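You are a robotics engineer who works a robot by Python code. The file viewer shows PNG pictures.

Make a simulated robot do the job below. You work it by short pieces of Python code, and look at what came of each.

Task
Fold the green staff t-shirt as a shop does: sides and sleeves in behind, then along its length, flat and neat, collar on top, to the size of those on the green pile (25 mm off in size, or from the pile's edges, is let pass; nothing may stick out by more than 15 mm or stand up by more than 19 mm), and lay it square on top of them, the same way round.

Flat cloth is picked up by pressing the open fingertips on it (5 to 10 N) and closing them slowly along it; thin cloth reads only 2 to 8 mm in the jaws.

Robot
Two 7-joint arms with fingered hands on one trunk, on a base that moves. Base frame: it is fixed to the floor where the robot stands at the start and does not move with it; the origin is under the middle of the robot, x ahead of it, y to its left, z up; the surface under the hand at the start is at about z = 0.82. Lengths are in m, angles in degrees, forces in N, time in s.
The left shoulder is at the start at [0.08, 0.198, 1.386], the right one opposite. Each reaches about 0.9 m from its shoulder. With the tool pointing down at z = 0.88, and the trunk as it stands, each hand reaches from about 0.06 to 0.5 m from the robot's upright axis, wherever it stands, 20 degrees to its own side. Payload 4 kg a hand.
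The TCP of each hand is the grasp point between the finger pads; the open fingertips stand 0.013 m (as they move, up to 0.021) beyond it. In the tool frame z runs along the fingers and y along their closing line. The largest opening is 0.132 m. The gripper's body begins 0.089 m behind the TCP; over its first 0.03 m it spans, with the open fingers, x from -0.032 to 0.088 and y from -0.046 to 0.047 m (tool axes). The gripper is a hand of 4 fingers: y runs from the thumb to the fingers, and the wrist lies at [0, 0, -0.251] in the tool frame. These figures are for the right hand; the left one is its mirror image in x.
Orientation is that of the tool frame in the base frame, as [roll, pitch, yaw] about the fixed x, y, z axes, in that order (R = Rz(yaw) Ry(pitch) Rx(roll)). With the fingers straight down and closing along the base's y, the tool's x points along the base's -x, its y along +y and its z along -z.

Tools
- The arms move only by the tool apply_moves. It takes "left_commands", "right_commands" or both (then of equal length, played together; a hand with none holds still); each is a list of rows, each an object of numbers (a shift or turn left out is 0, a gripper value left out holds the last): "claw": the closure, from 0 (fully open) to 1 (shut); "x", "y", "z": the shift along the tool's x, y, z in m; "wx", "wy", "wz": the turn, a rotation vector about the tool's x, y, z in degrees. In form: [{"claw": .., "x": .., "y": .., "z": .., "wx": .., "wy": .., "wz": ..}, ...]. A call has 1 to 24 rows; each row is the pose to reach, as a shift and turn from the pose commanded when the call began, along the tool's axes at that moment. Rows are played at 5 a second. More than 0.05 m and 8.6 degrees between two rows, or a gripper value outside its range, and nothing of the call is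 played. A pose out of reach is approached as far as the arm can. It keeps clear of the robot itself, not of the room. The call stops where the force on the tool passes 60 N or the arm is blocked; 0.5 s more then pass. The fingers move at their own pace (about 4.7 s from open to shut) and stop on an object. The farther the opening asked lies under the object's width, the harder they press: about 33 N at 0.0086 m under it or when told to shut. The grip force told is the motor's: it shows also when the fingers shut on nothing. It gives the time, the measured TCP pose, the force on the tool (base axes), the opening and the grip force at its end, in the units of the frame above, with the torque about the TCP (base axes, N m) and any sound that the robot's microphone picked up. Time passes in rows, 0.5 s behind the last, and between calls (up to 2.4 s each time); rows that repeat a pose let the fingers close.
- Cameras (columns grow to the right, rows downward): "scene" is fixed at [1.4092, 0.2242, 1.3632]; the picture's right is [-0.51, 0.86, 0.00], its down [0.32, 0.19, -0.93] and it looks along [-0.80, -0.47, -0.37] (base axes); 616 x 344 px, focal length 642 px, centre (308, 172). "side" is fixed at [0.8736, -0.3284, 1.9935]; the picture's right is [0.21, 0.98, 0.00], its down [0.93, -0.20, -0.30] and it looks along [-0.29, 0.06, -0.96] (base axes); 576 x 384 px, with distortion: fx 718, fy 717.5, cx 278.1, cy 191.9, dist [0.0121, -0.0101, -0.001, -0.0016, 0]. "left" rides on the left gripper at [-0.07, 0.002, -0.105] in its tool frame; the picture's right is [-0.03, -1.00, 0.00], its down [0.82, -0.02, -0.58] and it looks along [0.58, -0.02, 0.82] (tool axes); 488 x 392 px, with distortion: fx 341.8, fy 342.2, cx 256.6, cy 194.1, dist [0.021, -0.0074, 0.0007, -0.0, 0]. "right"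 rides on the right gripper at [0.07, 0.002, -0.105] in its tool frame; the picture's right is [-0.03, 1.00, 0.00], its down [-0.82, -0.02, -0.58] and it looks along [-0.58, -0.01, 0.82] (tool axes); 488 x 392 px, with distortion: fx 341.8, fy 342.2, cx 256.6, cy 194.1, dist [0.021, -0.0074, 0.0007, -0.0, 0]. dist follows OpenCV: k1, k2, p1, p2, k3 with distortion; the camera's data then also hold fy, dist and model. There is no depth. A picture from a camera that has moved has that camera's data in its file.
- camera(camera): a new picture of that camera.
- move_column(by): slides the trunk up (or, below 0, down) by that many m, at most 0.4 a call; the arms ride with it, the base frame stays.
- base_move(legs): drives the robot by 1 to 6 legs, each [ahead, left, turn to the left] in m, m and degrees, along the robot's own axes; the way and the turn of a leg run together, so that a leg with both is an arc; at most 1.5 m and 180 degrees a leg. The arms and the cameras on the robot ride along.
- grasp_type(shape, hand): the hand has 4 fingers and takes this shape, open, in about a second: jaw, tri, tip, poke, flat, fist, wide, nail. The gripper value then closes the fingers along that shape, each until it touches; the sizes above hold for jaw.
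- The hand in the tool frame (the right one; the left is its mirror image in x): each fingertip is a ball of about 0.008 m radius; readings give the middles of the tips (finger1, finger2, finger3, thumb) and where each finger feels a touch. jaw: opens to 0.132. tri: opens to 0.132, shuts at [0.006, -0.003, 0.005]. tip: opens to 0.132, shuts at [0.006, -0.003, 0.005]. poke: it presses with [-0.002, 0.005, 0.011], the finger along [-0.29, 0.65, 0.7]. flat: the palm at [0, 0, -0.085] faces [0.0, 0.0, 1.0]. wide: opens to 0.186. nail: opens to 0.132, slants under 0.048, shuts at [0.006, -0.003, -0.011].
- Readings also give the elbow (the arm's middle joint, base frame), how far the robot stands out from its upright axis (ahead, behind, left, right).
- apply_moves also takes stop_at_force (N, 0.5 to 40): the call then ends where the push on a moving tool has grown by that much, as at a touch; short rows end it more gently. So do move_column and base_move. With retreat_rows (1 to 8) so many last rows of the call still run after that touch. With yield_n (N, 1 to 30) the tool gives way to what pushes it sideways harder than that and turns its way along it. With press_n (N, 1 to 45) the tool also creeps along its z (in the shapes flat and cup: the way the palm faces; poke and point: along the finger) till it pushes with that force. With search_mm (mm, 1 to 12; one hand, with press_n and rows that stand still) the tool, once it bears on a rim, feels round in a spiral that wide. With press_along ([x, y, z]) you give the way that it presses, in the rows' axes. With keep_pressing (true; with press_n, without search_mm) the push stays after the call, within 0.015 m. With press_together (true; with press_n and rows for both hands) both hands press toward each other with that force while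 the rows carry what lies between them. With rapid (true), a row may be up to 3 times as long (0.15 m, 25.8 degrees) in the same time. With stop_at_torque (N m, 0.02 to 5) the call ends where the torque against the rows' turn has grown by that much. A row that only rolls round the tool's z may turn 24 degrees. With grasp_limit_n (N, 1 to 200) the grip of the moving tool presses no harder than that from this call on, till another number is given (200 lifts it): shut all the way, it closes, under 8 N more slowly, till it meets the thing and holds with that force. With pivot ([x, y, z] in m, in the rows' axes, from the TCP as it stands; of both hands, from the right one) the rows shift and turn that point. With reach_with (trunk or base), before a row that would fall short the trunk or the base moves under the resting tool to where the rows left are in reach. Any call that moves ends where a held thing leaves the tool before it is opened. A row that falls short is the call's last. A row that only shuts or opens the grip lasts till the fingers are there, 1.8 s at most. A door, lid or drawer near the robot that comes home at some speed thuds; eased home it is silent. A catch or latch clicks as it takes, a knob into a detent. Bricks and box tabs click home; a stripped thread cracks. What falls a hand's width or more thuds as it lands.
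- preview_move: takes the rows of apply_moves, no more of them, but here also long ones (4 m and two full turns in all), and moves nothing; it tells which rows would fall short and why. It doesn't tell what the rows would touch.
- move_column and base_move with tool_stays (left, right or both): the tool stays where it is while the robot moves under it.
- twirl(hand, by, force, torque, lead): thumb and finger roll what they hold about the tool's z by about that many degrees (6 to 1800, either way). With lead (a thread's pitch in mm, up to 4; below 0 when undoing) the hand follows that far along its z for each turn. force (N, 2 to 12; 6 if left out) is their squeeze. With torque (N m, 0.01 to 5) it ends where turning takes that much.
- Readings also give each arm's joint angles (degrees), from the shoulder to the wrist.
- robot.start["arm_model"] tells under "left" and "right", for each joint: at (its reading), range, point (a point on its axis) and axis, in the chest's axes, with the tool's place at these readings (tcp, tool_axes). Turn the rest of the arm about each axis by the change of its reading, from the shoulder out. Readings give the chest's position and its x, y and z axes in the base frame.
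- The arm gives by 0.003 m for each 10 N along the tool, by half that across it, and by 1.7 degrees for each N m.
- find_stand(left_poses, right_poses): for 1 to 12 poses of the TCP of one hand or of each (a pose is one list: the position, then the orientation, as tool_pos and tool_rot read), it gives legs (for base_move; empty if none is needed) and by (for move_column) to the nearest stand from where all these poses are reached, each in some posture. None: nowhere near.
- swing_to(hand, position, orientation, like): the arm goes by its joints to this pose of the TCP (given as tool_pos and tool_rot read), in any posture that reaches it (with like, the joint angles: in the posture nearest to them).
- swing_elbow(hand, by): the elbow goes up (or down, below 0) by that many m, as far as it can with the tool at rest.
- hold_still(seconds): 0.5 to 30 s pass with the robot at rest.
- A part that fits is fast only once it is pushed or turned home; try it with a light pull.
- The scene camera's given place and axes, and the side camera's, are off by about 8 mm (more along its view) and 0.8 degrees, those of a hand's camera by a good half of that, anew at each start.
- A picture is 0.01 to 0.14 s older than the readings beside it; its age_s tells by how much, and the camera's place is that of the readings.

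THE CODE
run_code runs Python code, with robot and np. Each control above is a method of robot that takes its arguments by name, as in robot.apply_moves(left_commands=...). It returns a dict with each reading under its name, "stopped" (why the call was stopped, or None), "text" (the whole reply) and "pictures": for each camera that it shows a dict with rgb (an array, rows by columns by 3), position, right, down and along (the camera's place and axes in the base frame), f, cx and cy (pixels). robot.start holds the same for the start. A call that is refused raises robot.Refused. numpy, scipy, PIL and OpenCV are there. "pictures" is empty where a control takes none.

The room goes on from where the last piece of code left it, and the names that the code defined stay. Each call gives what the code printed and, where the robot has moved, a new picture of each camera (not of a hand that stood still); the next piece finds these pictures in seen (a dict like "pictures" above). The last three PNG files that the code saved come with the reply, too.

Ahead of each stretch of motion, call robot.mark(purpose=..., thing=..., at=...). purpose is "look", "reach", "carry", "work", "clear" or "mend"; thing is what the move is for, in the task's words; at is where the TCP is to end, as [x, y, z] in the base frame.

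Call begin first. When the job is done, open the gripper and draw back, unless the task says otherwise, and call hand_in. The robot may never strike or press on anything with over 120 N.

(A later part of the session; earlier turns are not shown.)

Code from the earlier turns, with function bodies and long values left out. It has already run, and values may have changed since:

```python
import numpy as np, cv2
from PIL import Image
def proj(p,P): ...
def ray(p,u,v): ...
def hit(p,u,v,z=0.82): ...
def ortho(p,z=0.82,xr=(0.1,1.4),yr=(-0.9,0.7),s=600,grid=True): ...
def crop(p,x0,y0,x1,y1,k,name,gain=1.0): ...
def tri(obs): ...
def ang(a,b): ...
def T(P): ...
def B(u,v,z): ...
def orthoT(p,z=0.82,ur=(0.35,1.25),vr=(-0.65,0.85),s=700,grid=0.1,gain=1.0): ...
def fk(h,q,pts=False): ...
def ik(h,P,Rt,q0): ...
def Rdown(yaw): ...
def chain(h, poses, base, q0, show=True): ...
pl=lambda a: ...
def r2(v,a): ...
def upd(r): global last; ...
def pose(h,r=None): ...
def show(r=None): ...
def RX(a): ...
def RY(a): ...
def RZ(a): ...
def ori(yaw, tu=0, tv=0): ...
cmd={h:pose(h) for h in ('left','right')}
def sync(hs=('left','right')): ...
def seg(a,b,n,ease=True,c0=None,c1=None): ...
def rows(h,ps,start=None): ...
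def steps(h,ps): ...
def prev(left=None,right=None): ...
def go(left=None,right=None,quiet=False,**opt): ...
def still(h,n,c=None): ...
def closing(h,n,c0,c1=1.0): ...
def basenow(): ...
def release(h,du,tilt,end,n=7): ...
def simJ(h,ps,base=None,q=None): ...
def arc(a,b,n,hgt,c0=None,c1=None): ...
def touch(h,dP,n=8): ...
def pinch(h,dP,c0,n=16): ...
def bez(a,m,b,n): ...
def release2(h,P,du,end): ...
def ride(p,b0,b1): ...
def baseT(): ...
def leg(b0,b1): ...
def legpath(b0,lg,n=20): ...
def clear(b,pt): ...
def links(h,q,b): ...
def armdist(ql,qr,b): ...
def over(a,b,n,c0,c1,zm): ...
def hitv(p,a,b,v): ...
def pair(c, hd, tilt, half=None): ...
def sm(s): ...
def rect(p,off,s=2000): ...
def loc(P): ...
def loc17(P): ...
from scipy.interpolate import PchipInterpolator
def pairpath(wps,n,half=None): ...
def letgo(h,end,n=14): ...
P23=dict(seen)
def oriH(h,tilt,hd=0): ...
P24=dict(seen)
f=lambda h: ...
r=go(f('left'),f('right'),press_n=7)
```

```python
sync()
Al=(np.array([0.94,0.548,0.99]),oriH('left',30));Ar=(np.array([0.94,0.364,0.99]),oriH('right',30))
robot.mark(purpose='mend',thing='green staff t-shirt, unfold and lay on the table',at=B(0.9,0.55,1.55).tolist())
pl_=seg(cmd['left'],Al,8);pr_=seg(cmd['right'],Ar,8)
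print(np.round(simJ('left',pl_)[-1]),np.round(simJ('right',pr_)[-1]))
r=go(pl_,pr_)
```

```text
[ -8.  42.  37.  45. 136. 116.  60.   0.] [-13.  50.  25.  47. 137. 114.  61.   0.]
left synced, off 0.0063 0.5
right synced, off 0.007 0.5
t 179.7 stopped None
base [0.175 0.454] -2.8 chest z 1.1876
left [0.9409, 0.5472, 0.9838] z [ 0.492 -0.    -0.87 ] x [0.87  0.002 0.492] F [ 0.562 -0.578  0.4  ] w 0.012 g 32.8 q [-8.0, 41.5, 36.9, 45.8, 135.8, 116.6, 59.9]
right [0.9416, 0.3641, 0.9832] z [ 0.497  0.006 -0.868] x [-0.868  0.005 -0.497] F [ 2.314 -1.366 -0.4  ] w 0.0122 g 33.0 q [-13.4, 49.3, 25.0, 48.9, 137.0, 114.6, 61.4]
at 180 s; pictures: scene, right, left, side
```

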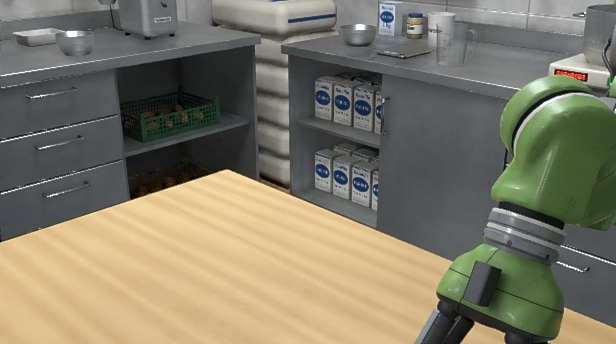

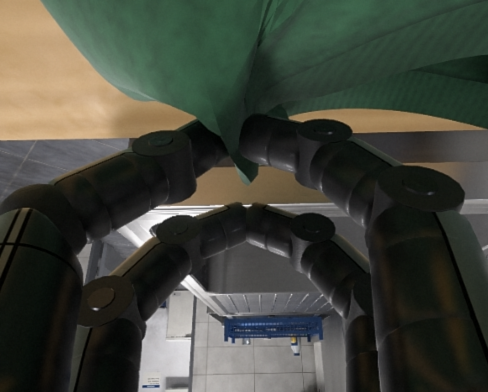

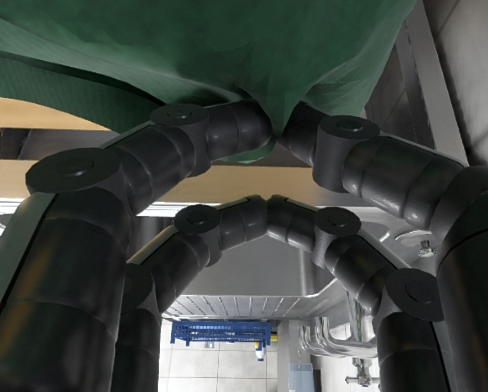

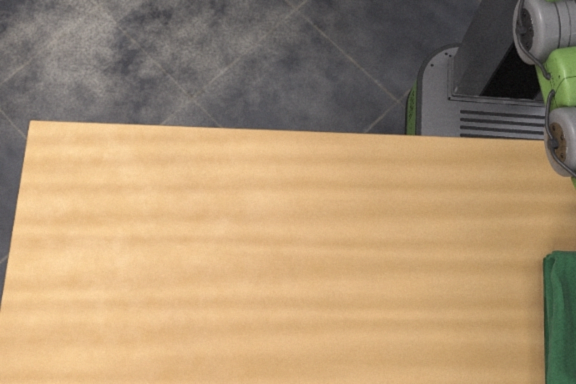

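```python
r=upd(robot.move_column(by=0.238));sync();show()
Bl=(np.array([0.93,0.545,1.58]),oriH('left',68));Br=(np.array([0.93,0.363,1.58]),oriH('right',68))
pl_=seg(cmd['left'],Bl,16);pr_=seg(cmd['right'],Br,16)
print(np.round(simJ('left',pl_)[::5]),np.round(simJ('right',pr_)[::5]))
t=robot.preview_move(left_commands=rows('left',pl_),right_commands=rows('right',pr_))['text'];print(t)
```

```text
t 183.4 stopped None
base [0.175 0.454] -2.8 chest z 1.4232
left [0.9421, 0.5473, 1.2211] z [ 0.492 -0.002 -0.87 ] x [0.87  0.002 0.492] F [ 0.484  0.125 -0.9  ] w 0.012 g 33.4 q [-8.0, 41.4, 37.7, 45.0, 135.9, 116.5, 60.0]
right [0.9421, 0.3639, 1.2199] z [ 0.497  0.006 -0.868] x [-0.868  0.005 -0.497] F [-0.247  0.556 -0.8  ] w 0.0122 g 32.9 q [-13.4, 48.9, 25.9, 48.5, 136.9, 114.7, 61.4]
[[ -8.  41.  38.  46. 136. 117.  60.   0.]
 [ -9.  41.  46.  51. 132. 119.  58.   0.]
 [-10.  47.  50.  54. 130. 116.  58.   0.]
 [-11.  55.  49.  53. 131. 110.  60.   0.]] [[-13.  49.  26.  49. 137. 115.  61.   0.]
 [-14.  48.  35.  56. 133. 118.  58.   0.]
 [-15.  54.  39.  59. 131. 115.  58.   0.]
 [-16.  61.  38.  58. 133. 109.  60.   0.]]
every row is in reach
left fingertips at the last pose, as now bent (base frame): [[1.028, 0.292, 1.564], [1.04, 0.291, 1.597], [1.044, 0.299, 1.597], [1.032, 0.305, 1.563]]
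right fingertips at the last pose, as now bent (base frame): [[0.986, 0.127, 1.564], [0.999, 0.124, 1.598], [0.996, 0.114, 1.598], [0.984, 0.112, 1.564]]
at 185 s; pictures: scene, right, left, side
```

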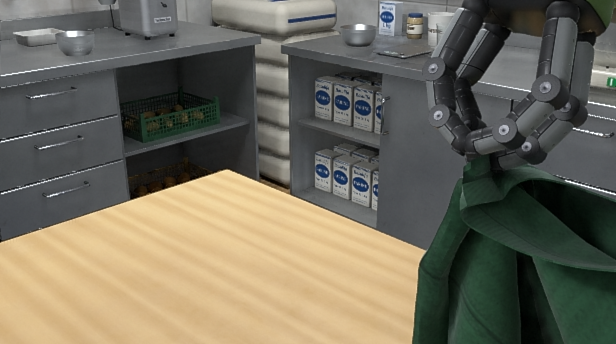

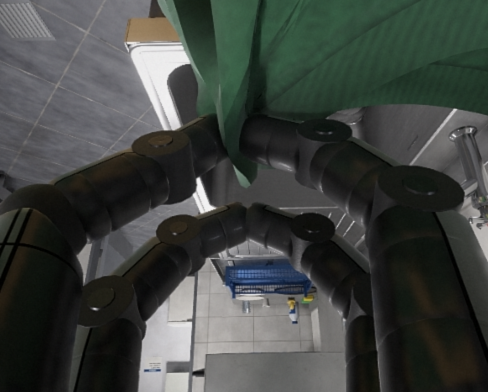

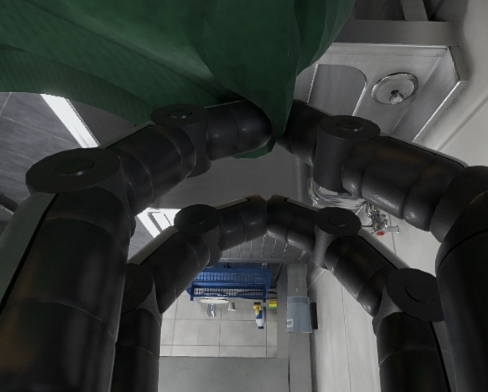

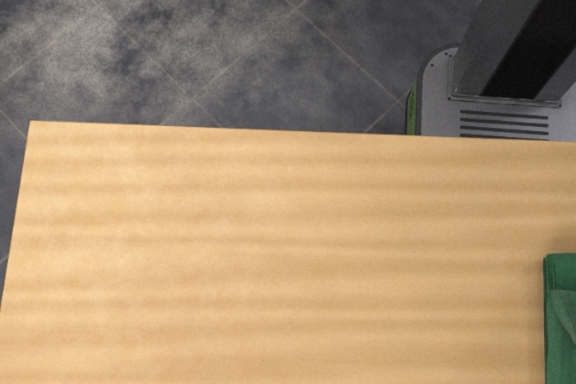

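```python
r=go(pl_,pr_)
```

```text
t 188.9 stopped None
base [0.175 0.454] -2.8 chest z 1.4232
left [0.9279, 0.5449, 1.5813] z [ 0.929 -0.003 -0.37 ] x [ 0.37  -0.     0.929] F [ 0.937  1.171 -3.2  ] w 0.012 g 33.0 q [-11.3, 55.6, 48.4, 55.3, 131.0, 111.3, 58.7]
right [0.9288, 0.3647, 1.5818] z [ 0.928  0.    -0.371] x [-0.371 -0.004 -0.928] F [ 1.499  0.593 -1.6  ] w 0.0122 g 33.2 q [-16.6, 61.7, 38.0, 58.5, 131.4, 110.0, 59.4]
at 189 s; pictures: scene, right, left, side
```

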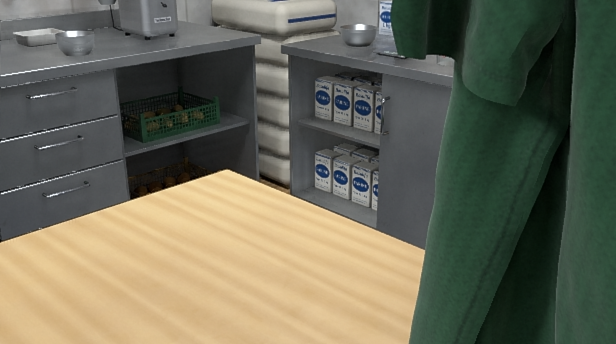

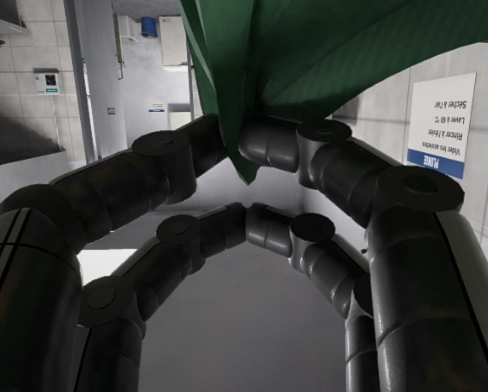

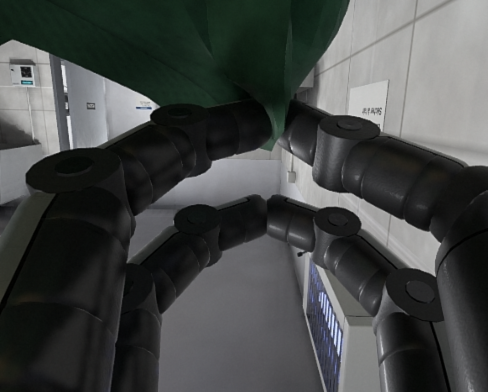

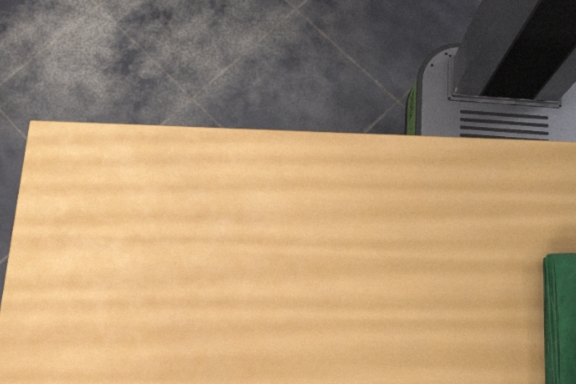

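```python
b0=baseT();bm=(0.15,-0.06,0);b1=(0.285,-0.16,0)
l1_,l2_=leg(b0,bm),leg(bm,b1);pth=legpath(b0,l1_,30)+legpath(bm,l2_,20)
print('shelf',[round(min(clear(b,(0.445,v)) for v in np.arange(0.225,0.66,0.02)),3) for b in pth[::5]],'leg',min(clear(b,(0.455,-0.535)) for b in pth))
robot.mark(purpose='mend',thing='green staff t-shirt, lay face down on the table',at=B(1.04,-0.07,1.58).tolist())
r=upd(robot.base_move(legs=[l1_,l2_]));sync();show()
```

```text
shelf [np.float64(0.013), np.float64(0.02), np.float64(0.026), np.float64(0.031), np.float64(0.036), np.float64(0.057), np.float64(0.098), np.float64(0.098), np.float64(0.106), np.float64(0.122)] leg 0.12970633426181347
t 196.0 stopped None
base [ 0.295 -0.155] 0.6 chest z 1.4232
left [1.0444, -0.0269, 1.5795] z [ 0.927  0.051 -0.371] x [0.371 0.02  0.928] F [ 1.709  1.783 -0.4  ] w 0.0118 g 33.1 q [-11.3, 55.5, 48.3, 55.4, 131.1, 111.3, 58.7]
right [1.0552, -0.2078, 1.5802] z [ 0.926  0.052 -0.373] x [-0.372 -0.024 -0.928] F [ 1.721  0.134 -0.8  ] w 0.012 g 33.2 q [-16.5, 61.6, 38.0, 58.6, 131.5, 110.0, 59.3]
at 196 s; pictures: scene, right, left, side
```

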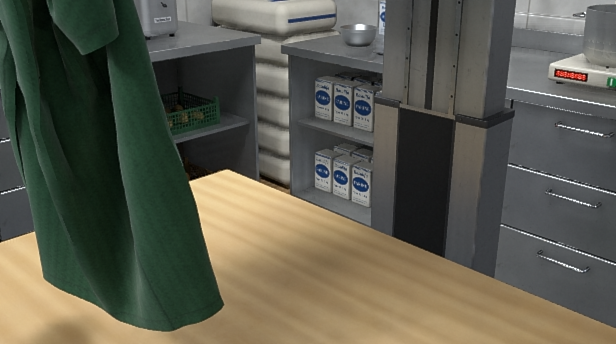

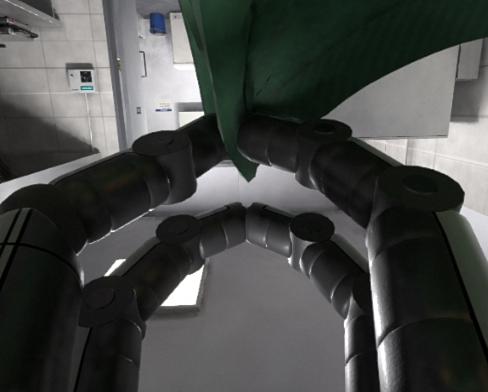

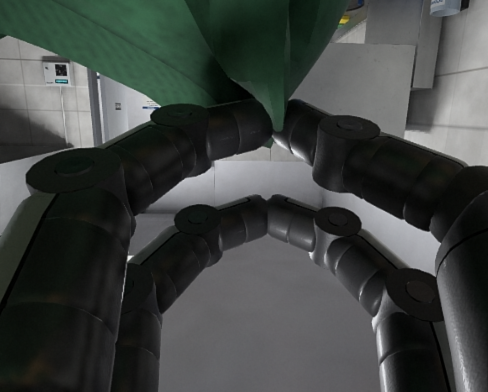

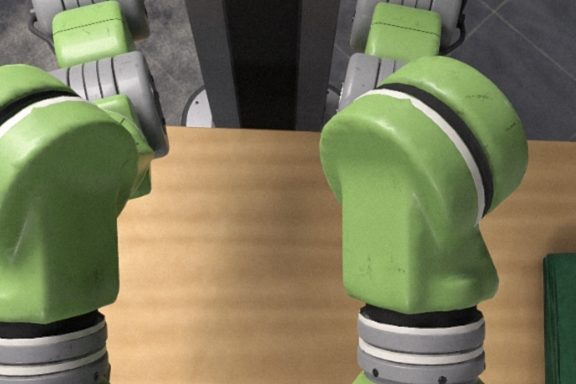

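```python
def pair2(c,hd,tilt,half):
    Rz=RZ(hd);c=np.array(c,float)
    return (c+Rz@[0,half,0],oriH('left',tilt,hd),None),(c-Rz@[0,half,0],oriH('right',tilt,hd),None)
def pairpath2(wps,n,fn=pair2):
    wps=np.array(wps,float);d=np.r_[0,np.cumsum(np.linalg.norm(np.diff(wps[:,:3],axis=0),axis=1)+0.002*np.abs(np.diff(wps[:,4]))+np.abs(np.diff(wps[:,5])))];f=PchipInterpolator(d/d[-1],wps)
    Ls,Rs=[],[]
    for i in range(1,n+1):
        w=f(sm(i/n));l,r_=fn(w[:3],w[3],w[4],w[5]);Ls.append(l);Rs.append(r_)
    return Ls,Rs
c=(cmd['left'][0]+cmd['right'][0])/2
X=[[*c,3.2,68,0.0905],[1.17,-0.15,1.55,0.5,70,0.09],[1.195,-0.155,1.50,0,70,0.09],[1.185,-0.155,1.455,0,66,0.09],[1.0,-0.155,1.30,0,48,0.09],[0.84,-0.155,1.17,0,32,0.09]]
pl_,pr_=pairpath2(X,24)
ol,orr=simJ('left',pl_),simJ('right',pr_);print(np.round(ol[::4]),np.round(orr[-1]),ol[:,7].max(),orr[:,7].max())
t=robot.preview_move(left_commands=rows('left',pl_),right_commands=rows('right',pr_))['text'];print(t,steps('left',pl_))
if t.startswith('every row'):
    robot.mark(purpose='mend',thing='green staff t-shirt, lay face down on the table',at=B(0.435,-0.065,0.85).tolist())
    r=go(pl_,pr_)
```

```text
[[-11.  59.  44.  53. 134. 107.  62.   0.]
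 [-11.  74.  24.  40. 145.  82.  74.   0.]
 [-11.  67.  21.  42. 148.  77.  77.   0.]
 [-13.  39.  39.  62. 138. 103.  66.   0.]
 [-15.  14.  53.  76. 127. 124.  56.   0.]
 [-18.  -4.  60.  85. 120. 134.  51.   0.]] [-18.  -9.  55.  95. 114. 143.  46.   0.] 0.0026406338567301867 0.002356917662943573
every row is in reach
left fingertips at the last pose, as now bent (base frame): [[0.78, -0.274, 1.16], [0.81, -0.279, 1.18], [0.813, -0.271, 1.179], [0.784, -0.26, 1.159]]
right fingertips at the last pose, as now bent (base frame): [[0.738, -0.437, 1.16], [0.767, -0.446, 1.179], [0.765, -0.454, 1.179], [0.735, -0.452, 1.158]] (np.float64(0.038696503003599295), np.float64(3.195529950941806))
t 206.2 stopped None
base [ 0.295 -0.155] 0.6 chest z 1.4233
left [0.8378, -0.0642, 1.1701] z [ 0.53  -0.002 -0.848] x [ 0.848 -0.004  0.53 ] F [1.281 0.64  2.2  ] w 0.0117 g 33.0 q [-18.5, -10.9, 59.7, 90.9, 116.9, 139.2, 48.5]
right [0.8387, -0.2437, 1.1704] z [ 0.53  -0.    -0.848] x [-0.848 -0.002 -0.53 ] F [ 1.787  1.08  -1.1  ] w 0.0117 g 33.1 q [-18.2, -7.6, 54.0, 95.4, 112.6, 143.8, 45.4]
at 207 s; pictures: scene, right, left, side
```

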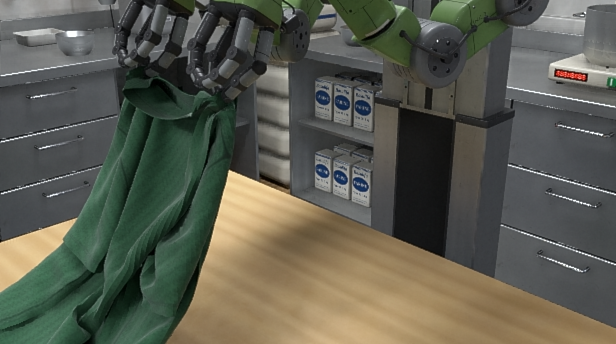

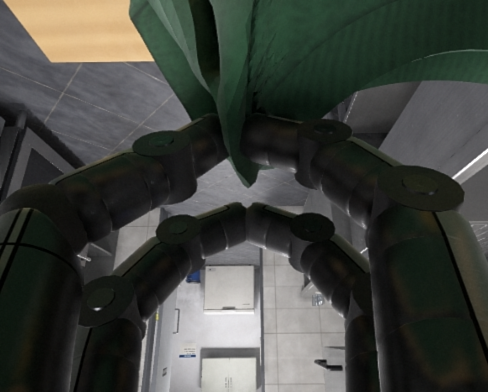

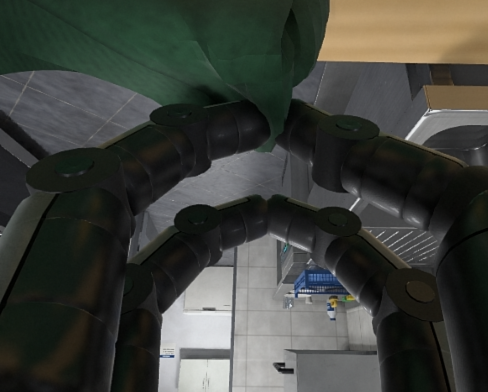

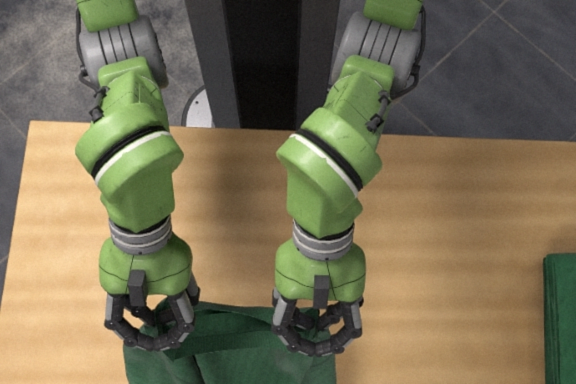

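```python
r=upd(robot.base_move(legs=[[-0.28,0,0]],tool_stays='both'));sync();show()
c=(cmd['left'][0]+cmd['right'][0])/2
X=[[*c,0,32,0.09],[0.66,-0.155,1.0,0,24,0.092],[0.50,-0.155,0.865,0,12,0.094]]
pl_,pr_=pairpath2(X,18)
ol,orr=simJ('left',pl_),simJ('right',pr_);print(np.round(ol[-1]),np.round(orr[-1]),ol[:,7].max(),orr[:,7].max())
if ol[:,1].min()>-40 and r['stopped'] is None: r=go(pl_,pr_)
```

```text
t 217.1 stopped None
base [ 0.026 -0.16 ] 0.7 chest z 1.4233
left [0.846, -0.064, 1.1695] z [ 0.53  -0.002 -0.848] x [ 0.848 -0.004  0.53 ] F [-1.093  0.235  0.4  ] w 0.0117 g 32.4 q [-10.2, 58.4, 13.4, 37.9, 147.2, 92.9, 71.2]
right [0.8463, -0.2438, 1.1698] z [ 0.528 -0.    -0.849] x [-0.849 -0.002 -0.528] F [ 1.837  0.886 -1.8  ] w 0.0115 g 33.2 q [-10.0, 58.9, 10.2, 42.0, 145.6, 95.0, 71.4]
[-17. -10.  24.  83. 144. 104.  73.   0.] [-17.  -7.  18.  88. 143. 106.  74.   0.] 0.0023907642989377306 0.0021555099702714295
t 222.6 stopped None
base [ 0.026 -0.16 ] 0.7 chest z 1.4233
left [0.4997, -0.0606, 0.8646] z [ 0.206 -0.002 -0.979] x [0.979 0.001 0.206] F [ 0.584 -0.263  1.9  ] w 0.0115 g 32.7 q [-16.6, -9.5, 24.7, 82.8, 143.9, 104.4, 73.0]
right [0.499, -0.2496, 0.8651] z [ 0.21   0.004 -0.978] x [-0.978 -0.001 -0.21 ] F [ 1.48  -0.135  0.9  ] w 0.0115 g 32.9 q [-16.8, -7.4, 18.9, 87.5, 143.1, 105.7, 73.8]
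at 223 s; pictures: scene, right, left, side
```

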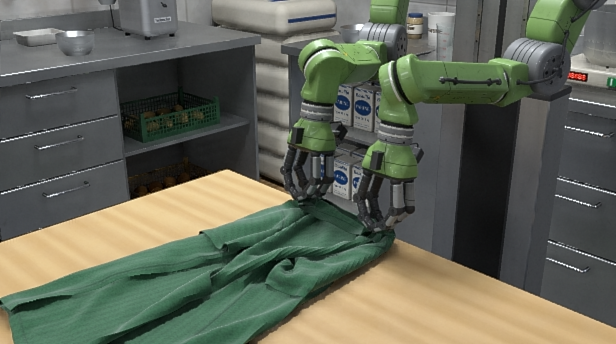

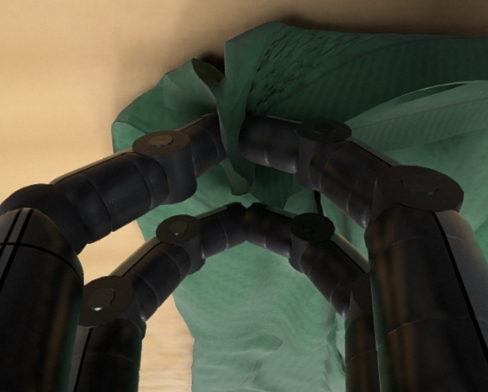

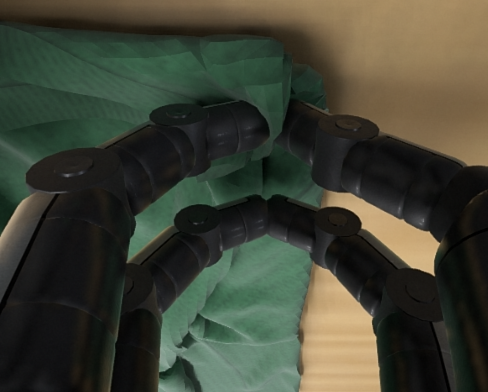

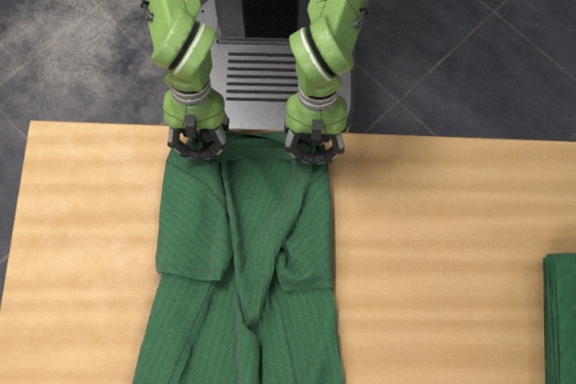

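```python
P25=dict(seen)
Image.fromarray(orthoT(P25['side'],z=0.83,ur=(0.4,0.92),vr=(-0.5,0.2),s=1600,grid=0.05,gain=1.6)).save('a.png')
Image.fromarray(orthoT(P25['scene'],z=0.83,ur=(0.4,1.15),vr=(-0.5,0.2),s=1300,grid=0.05,gain=1.5)).save('b.png')
crop(P25['scene'],0,170,420,344,3,'c.png',1.6)
```

```text
at 223 s; pictures: a.png, b.png, c.png
```

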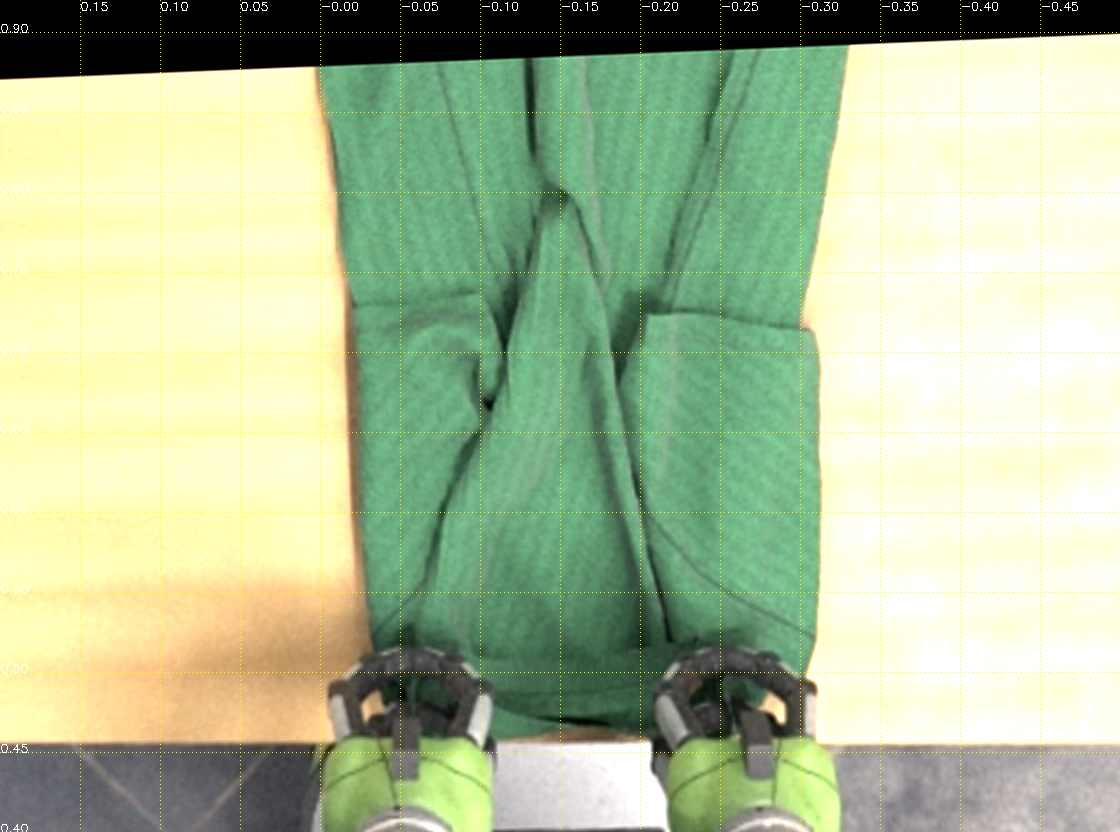

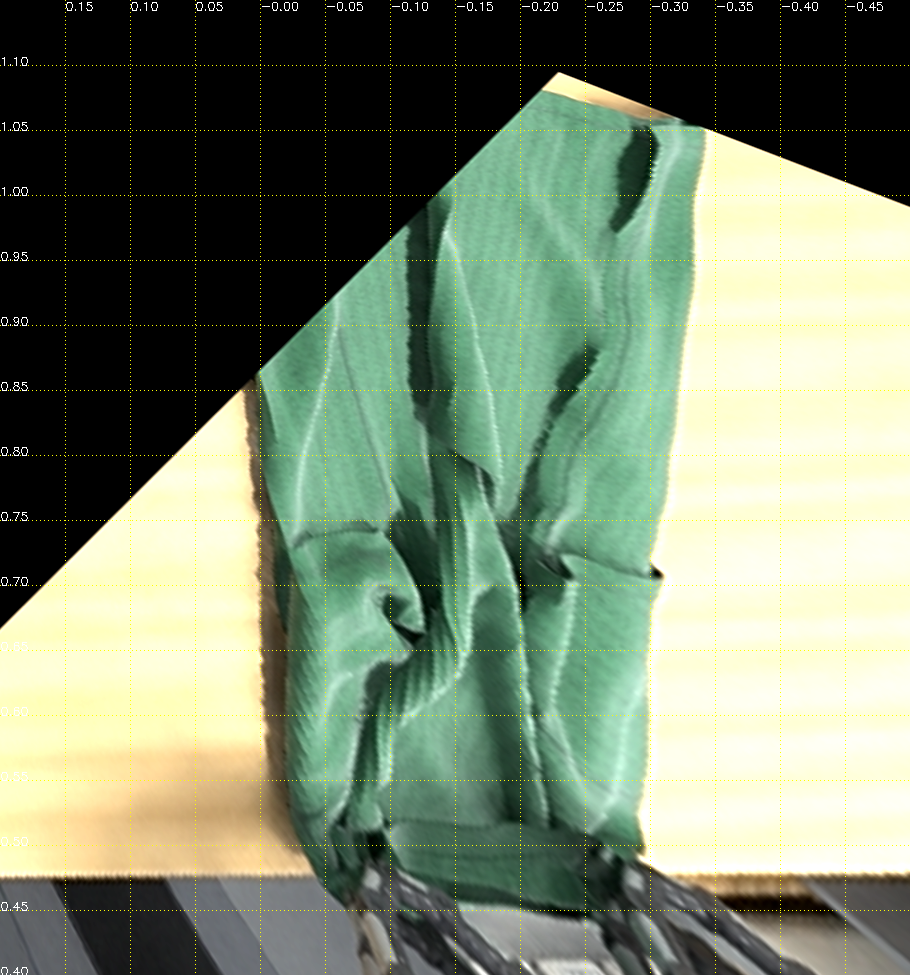

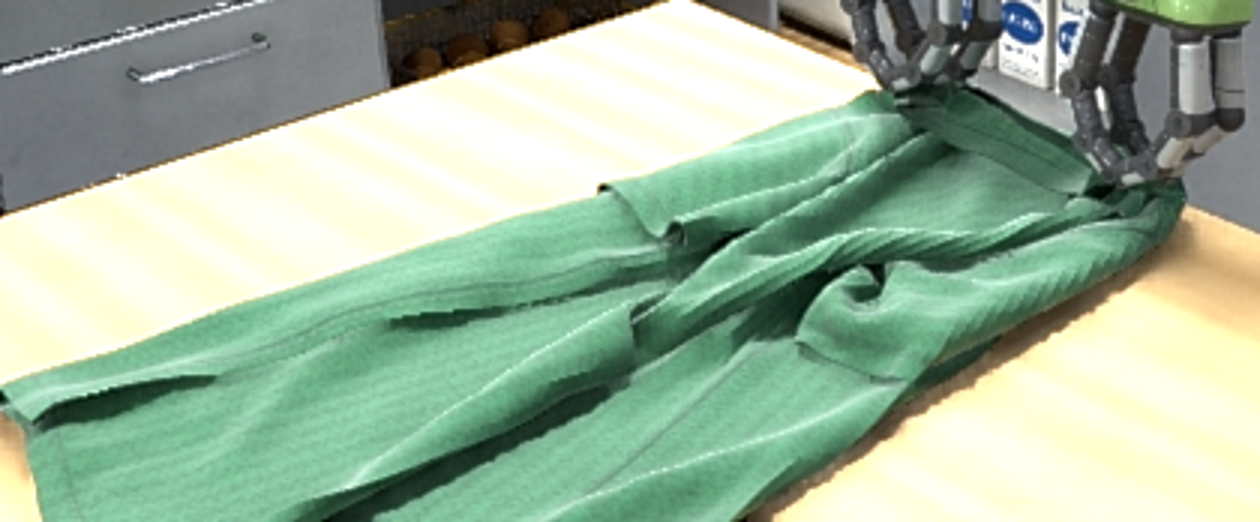

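```python
c=(cmd['left'][0]+cmd['right'][0])/2
X=[[*c,0,12,0.094],[0.45,-0.155,0.86,0,6,0.097],[0.408,-0.155,0.84,0,0,0.10]]
pl_,pr_=pairpath2(X,9)
print(np.round(simJ('left',pl_)[-1]),np.round(simJ('right',pr_)[-1]))
r=go(pl_,pr_)
```

```text
[-18. -17.  27.  85. 141. 116.  68.   0.] [-18. -15.  20.  90. 141. 118.  69.   0.]
t 225.5 stopped None
base [ 0.026 -0.16 ] 0.7 chest z 1.4233
left [0.408, -0.0544, 0.8399] z [ 0.005 -0.    -1.   ] x [ 1.    -0.003  0.005] F [ 2.07  -1.222  0.4  ] w 0.0115 g 33.4 q [-17.6, -17.7, 26.5, 85.9, 141.4, 115.7, 68.2]
right [0.4079, -0.2552, 0.8401] z [ 0.003 -0.002 -1.   ] x [-1.     0.001 -0.003] F [1.668 0.74  0.7  ] w 0.0115 g 33.0 q [-18.2, -14.9, 20.4, 90.2, 140.3, 117.5, 69.4]
at 226 s; pictures: scene, right, left, side
```

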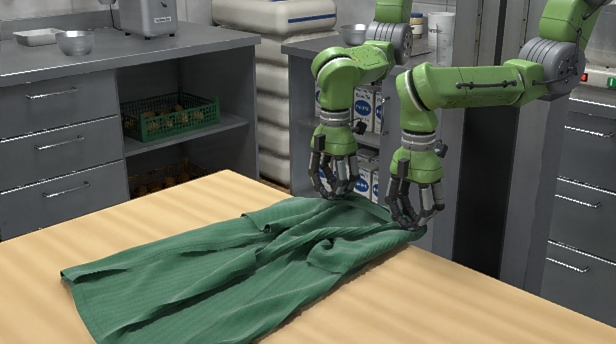

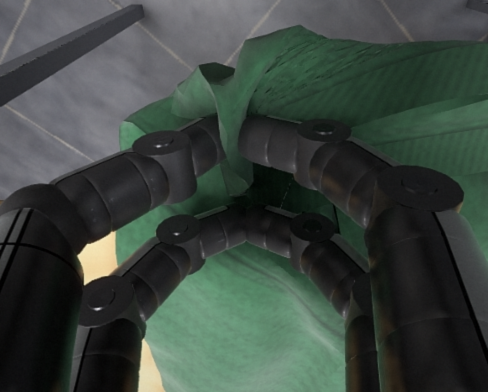

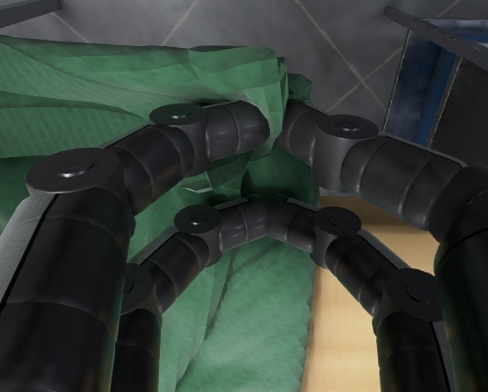

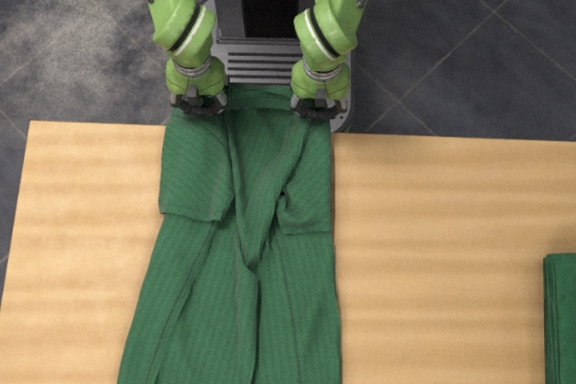

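```python
def up(h,end,c1=0.58):
    P,R=cmd[h];a=(P+[0,0,0.003],R);b=(P+[0,0,0.05],R)
    return seg(cmd[h],a,6,False,1.0,0.7)+seg(a,b,4,False,0.7,0.6)+seg(b,end,9,True,0.6,c1)
pl_=up('left',(np.array([0.56,0.0,0.98]),oriH('left',0)));pr_=up('right',(np.array([0.56,-0.32,0.98]),oriH('right',0)))
print(simJ('left',pl_)[:,1].min(),np.round(simJ('left',pl_)[-1]))
robot.mark(purpose='clear',thing='green staff t-shirt',at=B(0.56,0.0,0.98).tolist())
r=go(pl_,pr_)
```

```text
-20.51568450916016 [ -6.   5.  41.  63. 126. 141.  41.   0.]
t 231.4 stopped None
base [ 0.026 -0.16 ] 0.7 chest z 1.4233
left [0.5597, 0.0006, 0.9805] z [ 0.003 -0.    -1.   ] x [ 1.    -0.003  0.003] F [ 1.259  0.324 -1.4  ] w 0.0541 g 0.0 q [-5.4, 4.2, 40.7, 65.1, 124.9, 141.5, 39.4]
right [0.56, -0.3202, 0.9799] z [ 0.003 -0.002 -1.   ] x [-1.    -0.001 -0.003] F [ 0.04  -2.158 -0.9  ] w 0.0536 g 0.1 q [-4.1, 5.4, 36.1, 69.9, 122.3, 144.7, 37.1]
at 231 s; pictures: scene, right, left, side
```

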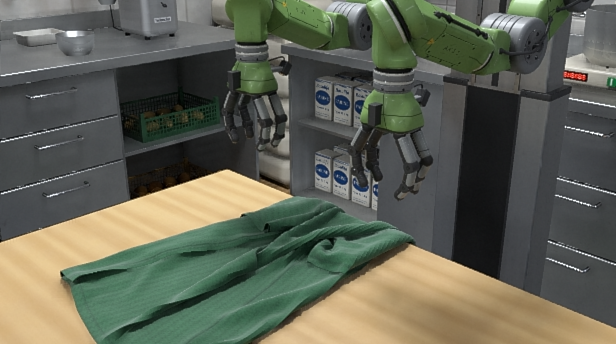

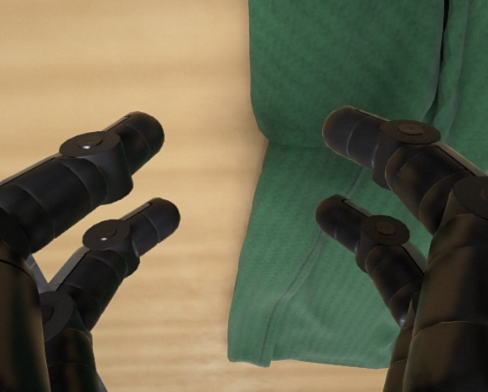

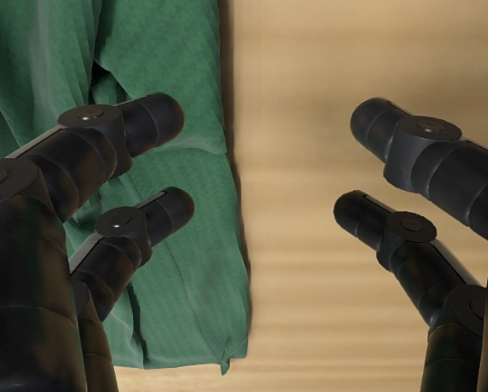

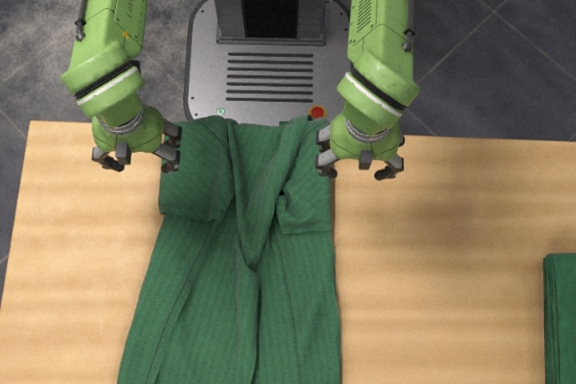

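```python
P26=dict(seen)
Image.fromarray(orthoT(P26['left'],z=0.828,ur=(0.55,1.1),vr=(-0.2,0.15),s=1700,grid=0.05,gain=1.7)).save('a.png')
Image.fromarray(orthoT(P26['right'],z=0.828,ur=(0.55,1.1),vr=(-0.45,-0.1),s=1700,grid=0.05,gain=1.7)).save('b.png')
crop(P26['scene'],40,180,420,344,3,'c.png',1.6)
```

```text
at 231 s; pictures: a.png, b.png, c.png
```

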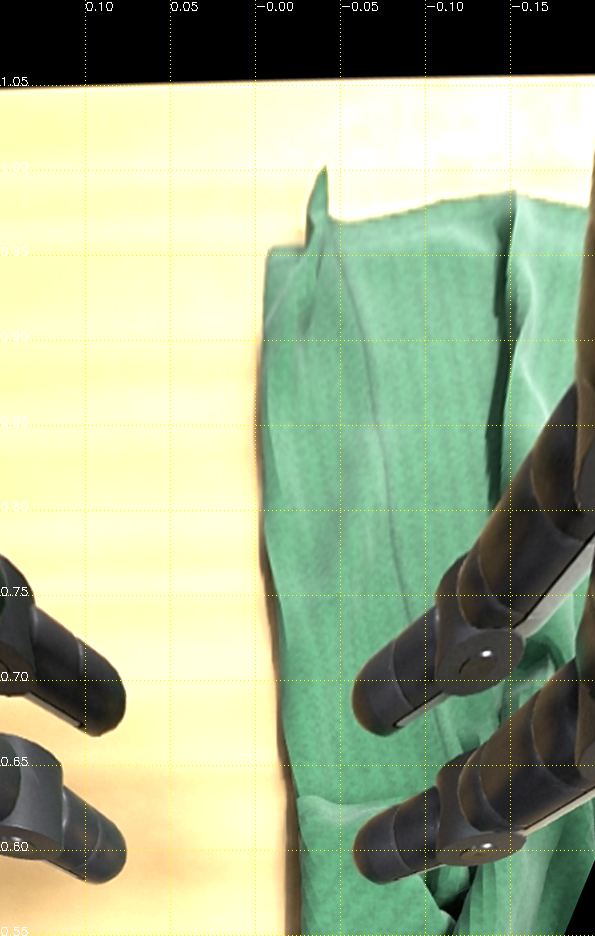

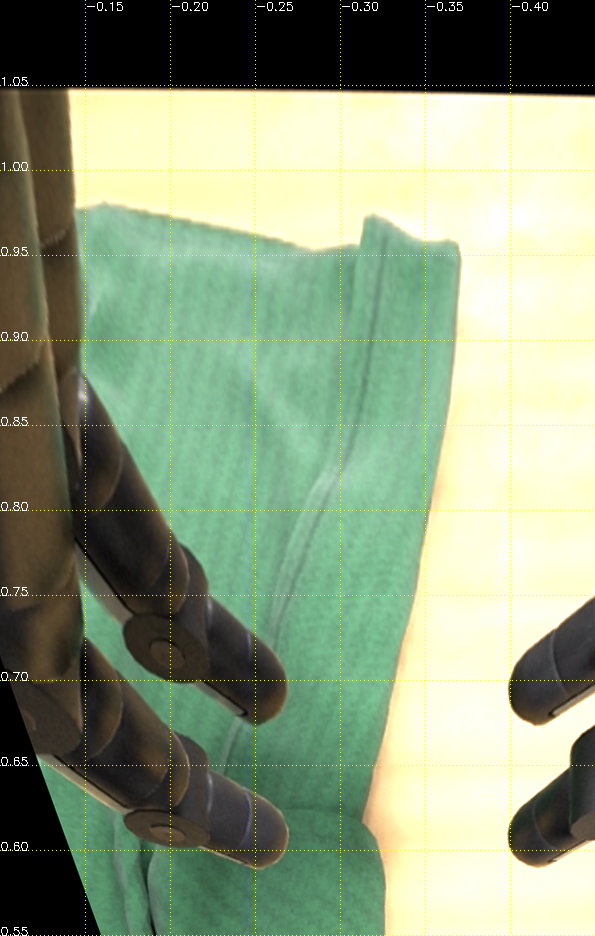

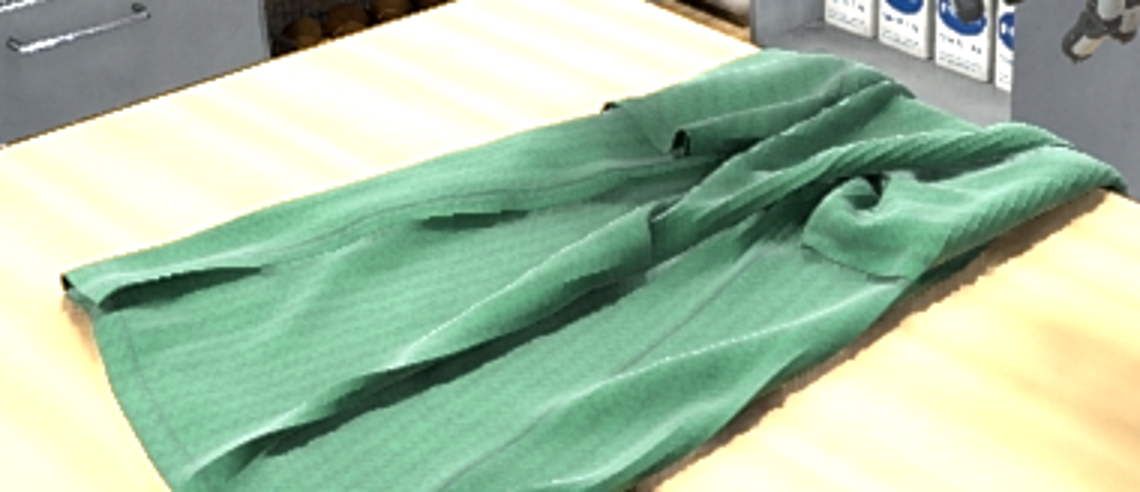

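```python
robot.mark(purpose='mend',thing='green staff t-shirt, smooth flat at the hem',at=B(0.92,-0.067,0.84).tolist())
r=upd(robot.base_move(legs=[leg(baseT(),(0.325,-0.16,0))]));sync();show()
Al=(np.array([0.92,-0.067,0.985]),oriH('left',0));Ar=(np.array([0.92,-0.308,0.985]),oriH('right',0))
r=go(seg(cmd['left'],Al,7,True,0.6,0.88),seg(cmd['right'],Ar,7,True,0.6,0.88))
r=upd(robot.move_column(by=-0.115));sync();show()
```

```text
t 234.5 stopped None
base [ 0.318 -0.158] -0.1 chest z 1.4233
left [0.8619, -0.0063, 0.9795] z [ 0.003 -0.    -1.   ] x [ 1.    -0.015  0.003] F [ 0.213  0.778 -0.5  ] w 0.0541 g 0.1 q [-5.4, 4.3, 40.6, 65.1, 125.0, 141.4, 39.6]
right [0.8583, -0.327, 0.9792] z [ 0.002 -0.002 -1.   ] x [-1.     0.011 -0.002] F [ 1.602 -0.207 -0.3  ] w 0.0536 g 0.1 q [-4.1, 5.4, 36.1, 70.0, 122.4, 144.6, 37.2]
t 236.4 stopped None
base [ 0.318 -0.158] -0.1 chest z 1.4233
left [0.9194, -0.0676, 0.9852] z [ 0.     0.002 -1.   ] x [ 1.    -0.004  0.   ] F [-0.274  1.065 -0.5  ] w 0.015 g 0.1 q [-11.6, 22.8, 28.5, 54.2, 130.7, 133.3, 52.0]
right [0.9195, -0.308, 0.9855] z [-0.002 -0.003 -1.   ] x [-1.     0.003  0.002] F [ 0.015 -2.061  0.   ] w 0.0144 g 0.1 q [-5.7, 22.2, 26.1, 58.9, 128.3, 136.5, 44.4]
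t 238.3 stopped None
base [ 0.318 -0.158] -0.1 chest z 1.309
left [0.9196, -0.067, 0.8706] z [-0.     0.002 -1.   ] x [1.    0.004 0.   ] F [1.665 1.152 1.   ] w 0.0154 g 0.1 q [-11.5, 23.0, 28.3, 54.0, 130.8, 133.1, 52.6]
right [0.9188, -0.3083, 0.8709] z [-0.    -0.003 -1.   ] x [-1.     0.003  0.   ] F [ 1.633 -1.128  0.6  ] w 0.0146 g 0.0 q [-5.7, 22.4, 25.4, 59.6, 128.2, 136.7, 44.2]
at 238 s; pictures: scene, right, left, side
```

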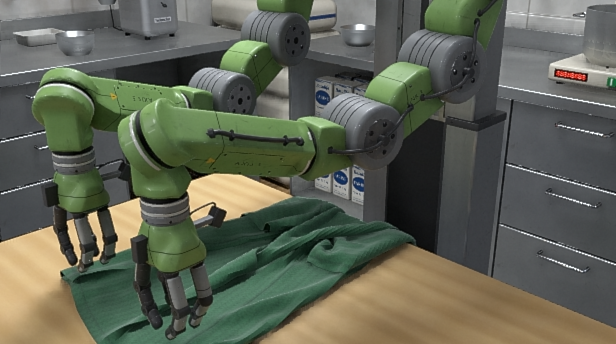

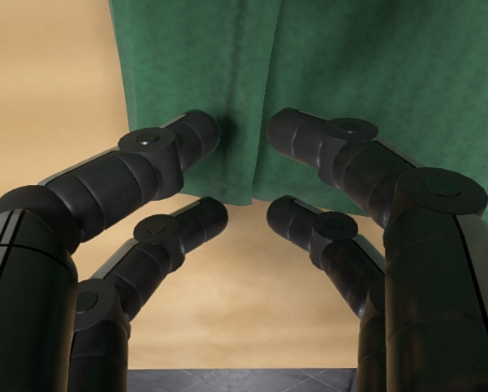

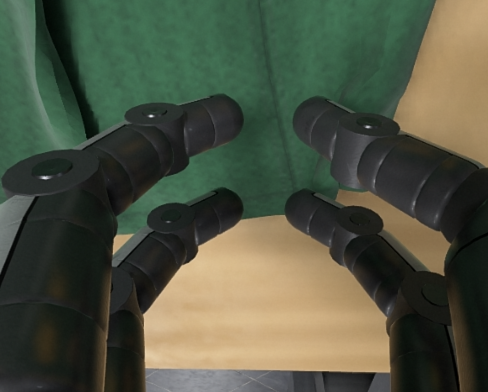

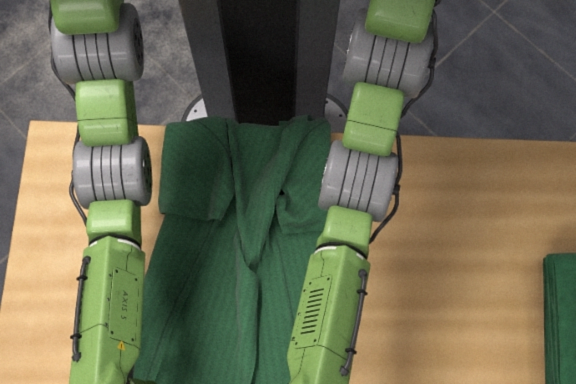

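```python
P27=dict(seen)
print(T(hit(P27['left'],290,170,0.828)),T(hit(P27['left'],265,217,0.826)),T(hit(P27['right'],255,190,0.832)),T(hit(P27['right'],250,204,0.832)))
r=go(touch('left',np.array([0,0.002,-0.027]),9),touch('right',np.array([0,-0.002,-0.027]),9),press_n=5)
def stroke(h,dP,n): return seg(cmd[h],(cmd[h][0]+np.array(dP),cmd[h][1]),n)
if min(r['left_contact_force'][2],r['right_contact_force'][2])>2.5:
    r=go(stroke('left',[0,0.113,0],16),stroke('right',[0,-0.113,0],16),press_n=5)
```

```text
[ 0.94  -0.05   0.828] [ 0.973 -0.061  0.826] [ 0.947 -0.311  0.832] [ 0.956 -0.313  0.832]
left synced, off 0.0034 0.0
right synced, off 0.0047 0.1
t 240.4 stopped None
base [ 0.318 -0.158] -0.1 chest z 1.309
left [0.919, -0.0654, 0.8469] z [-0.     0.002 -1.   ] x [1.    0.004 0.   ] F [ 0.778 -0.213  1.9  ] w 0.0154 g 0.1 q [-11.3, 23.7, 24.6, 54.0, 134.3, 127.8, 55.8]
right [0.9194, -0.3102, 0.8392] z [ 0.002 -0.003 -1.   ] x [-1.     0.003 -0.002] F [ 1.627 -0.304  3.1  ] w 0.0149 g 0.0 q [-5.5, 23.6, 20.2, 59.2, 133.4, 128.9, 49.3]
at 240 s; pictures: scene, right, left, side
```

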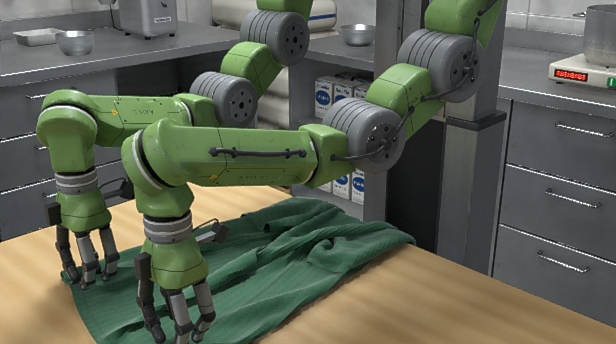

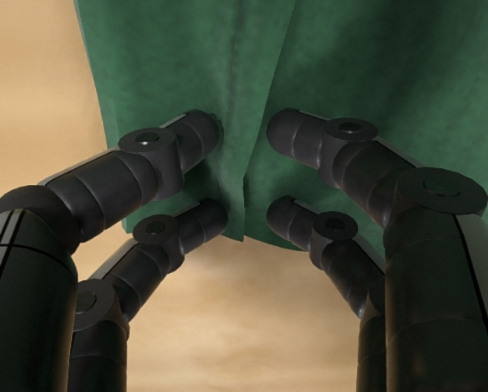

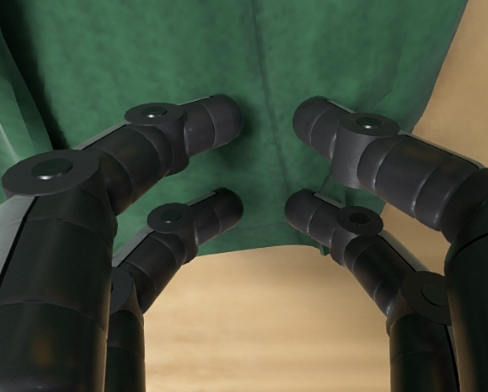

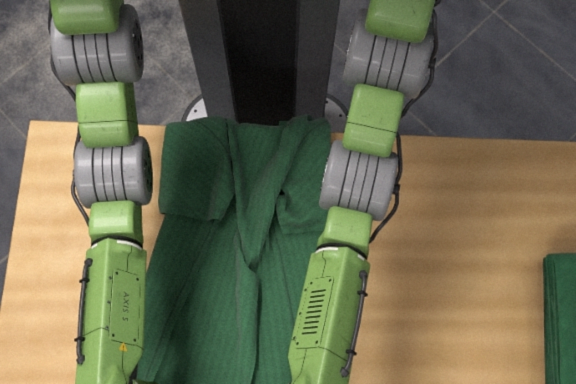

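```python
r=go(touch('left',np.array([0,0,-0.009]),7),touch('right',np.array([0,0,-0.001]),7),press_n=7)
if min(r['left_contact_force'][2],r['right_contact_force'][2])>3.5 and max(cmd['left'][0][2],cmd['right'][0][2])<0.841:
    r=go(stroke('left',[0,0.113,0],18),stroke('right',[0,-0.113,0],18),press_n=6)
```

```text
left synced, off 0.0019 0.1
right synced, off 0.0011 0.2
t 242.3 stopped None
base [ 0.318 -0.158] -0.1 chest z 1.3091
left [0.9194, -0.0653, 0.836] z [ 0.002  0.002 -1.   ] x [1.    0.004 0.002] F [-0.894 -0.54   6.1  ] w 0.0154 g 0.0 q [-11.2, 24.5, 22.5, 53.4, 136.1, 124.8, 57.7]
right [0.9193, -0.3104, 0.8371] z [ 0.005 -0.004 -1.   ] x [-1.     0.003 -0.005] F [ 0.546 -1.718  5.3  ] w 0.0099 g 2.0 q [-5.5, 23.8, 19.7, 59.0, 134.0, 127.9, 50.0]
left synced, off 0.0016 0.1
right synced, off 0.0022 0.4
t 246.5 stopped None
base [ 0.318 -0.158] -0.1 chest z 1.3091
left [0.9197, 0.0477, 0.8344] z [ 0.002  0.    -1.   ] x [1.    0.003 0.002] F [-0.741 -1.533  5.2  ] w 0.0158 g 0.0 q [1.2, 21.4, 25.2, 54.6, 135.5, 126.0, 44.5]
right [0.9194, -0.4216, 0.8383] z [-0.002  0.    -1.   ] x [-1.     0.003  0.002] F [0.138 1.068 4.5  ] w 0.0082 g 1.4 q [7.0, 24.0, 20.8, 57.4, 134.4, 127.8, 37.6]
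at 247 s; pictures: scene, right, left, side
```

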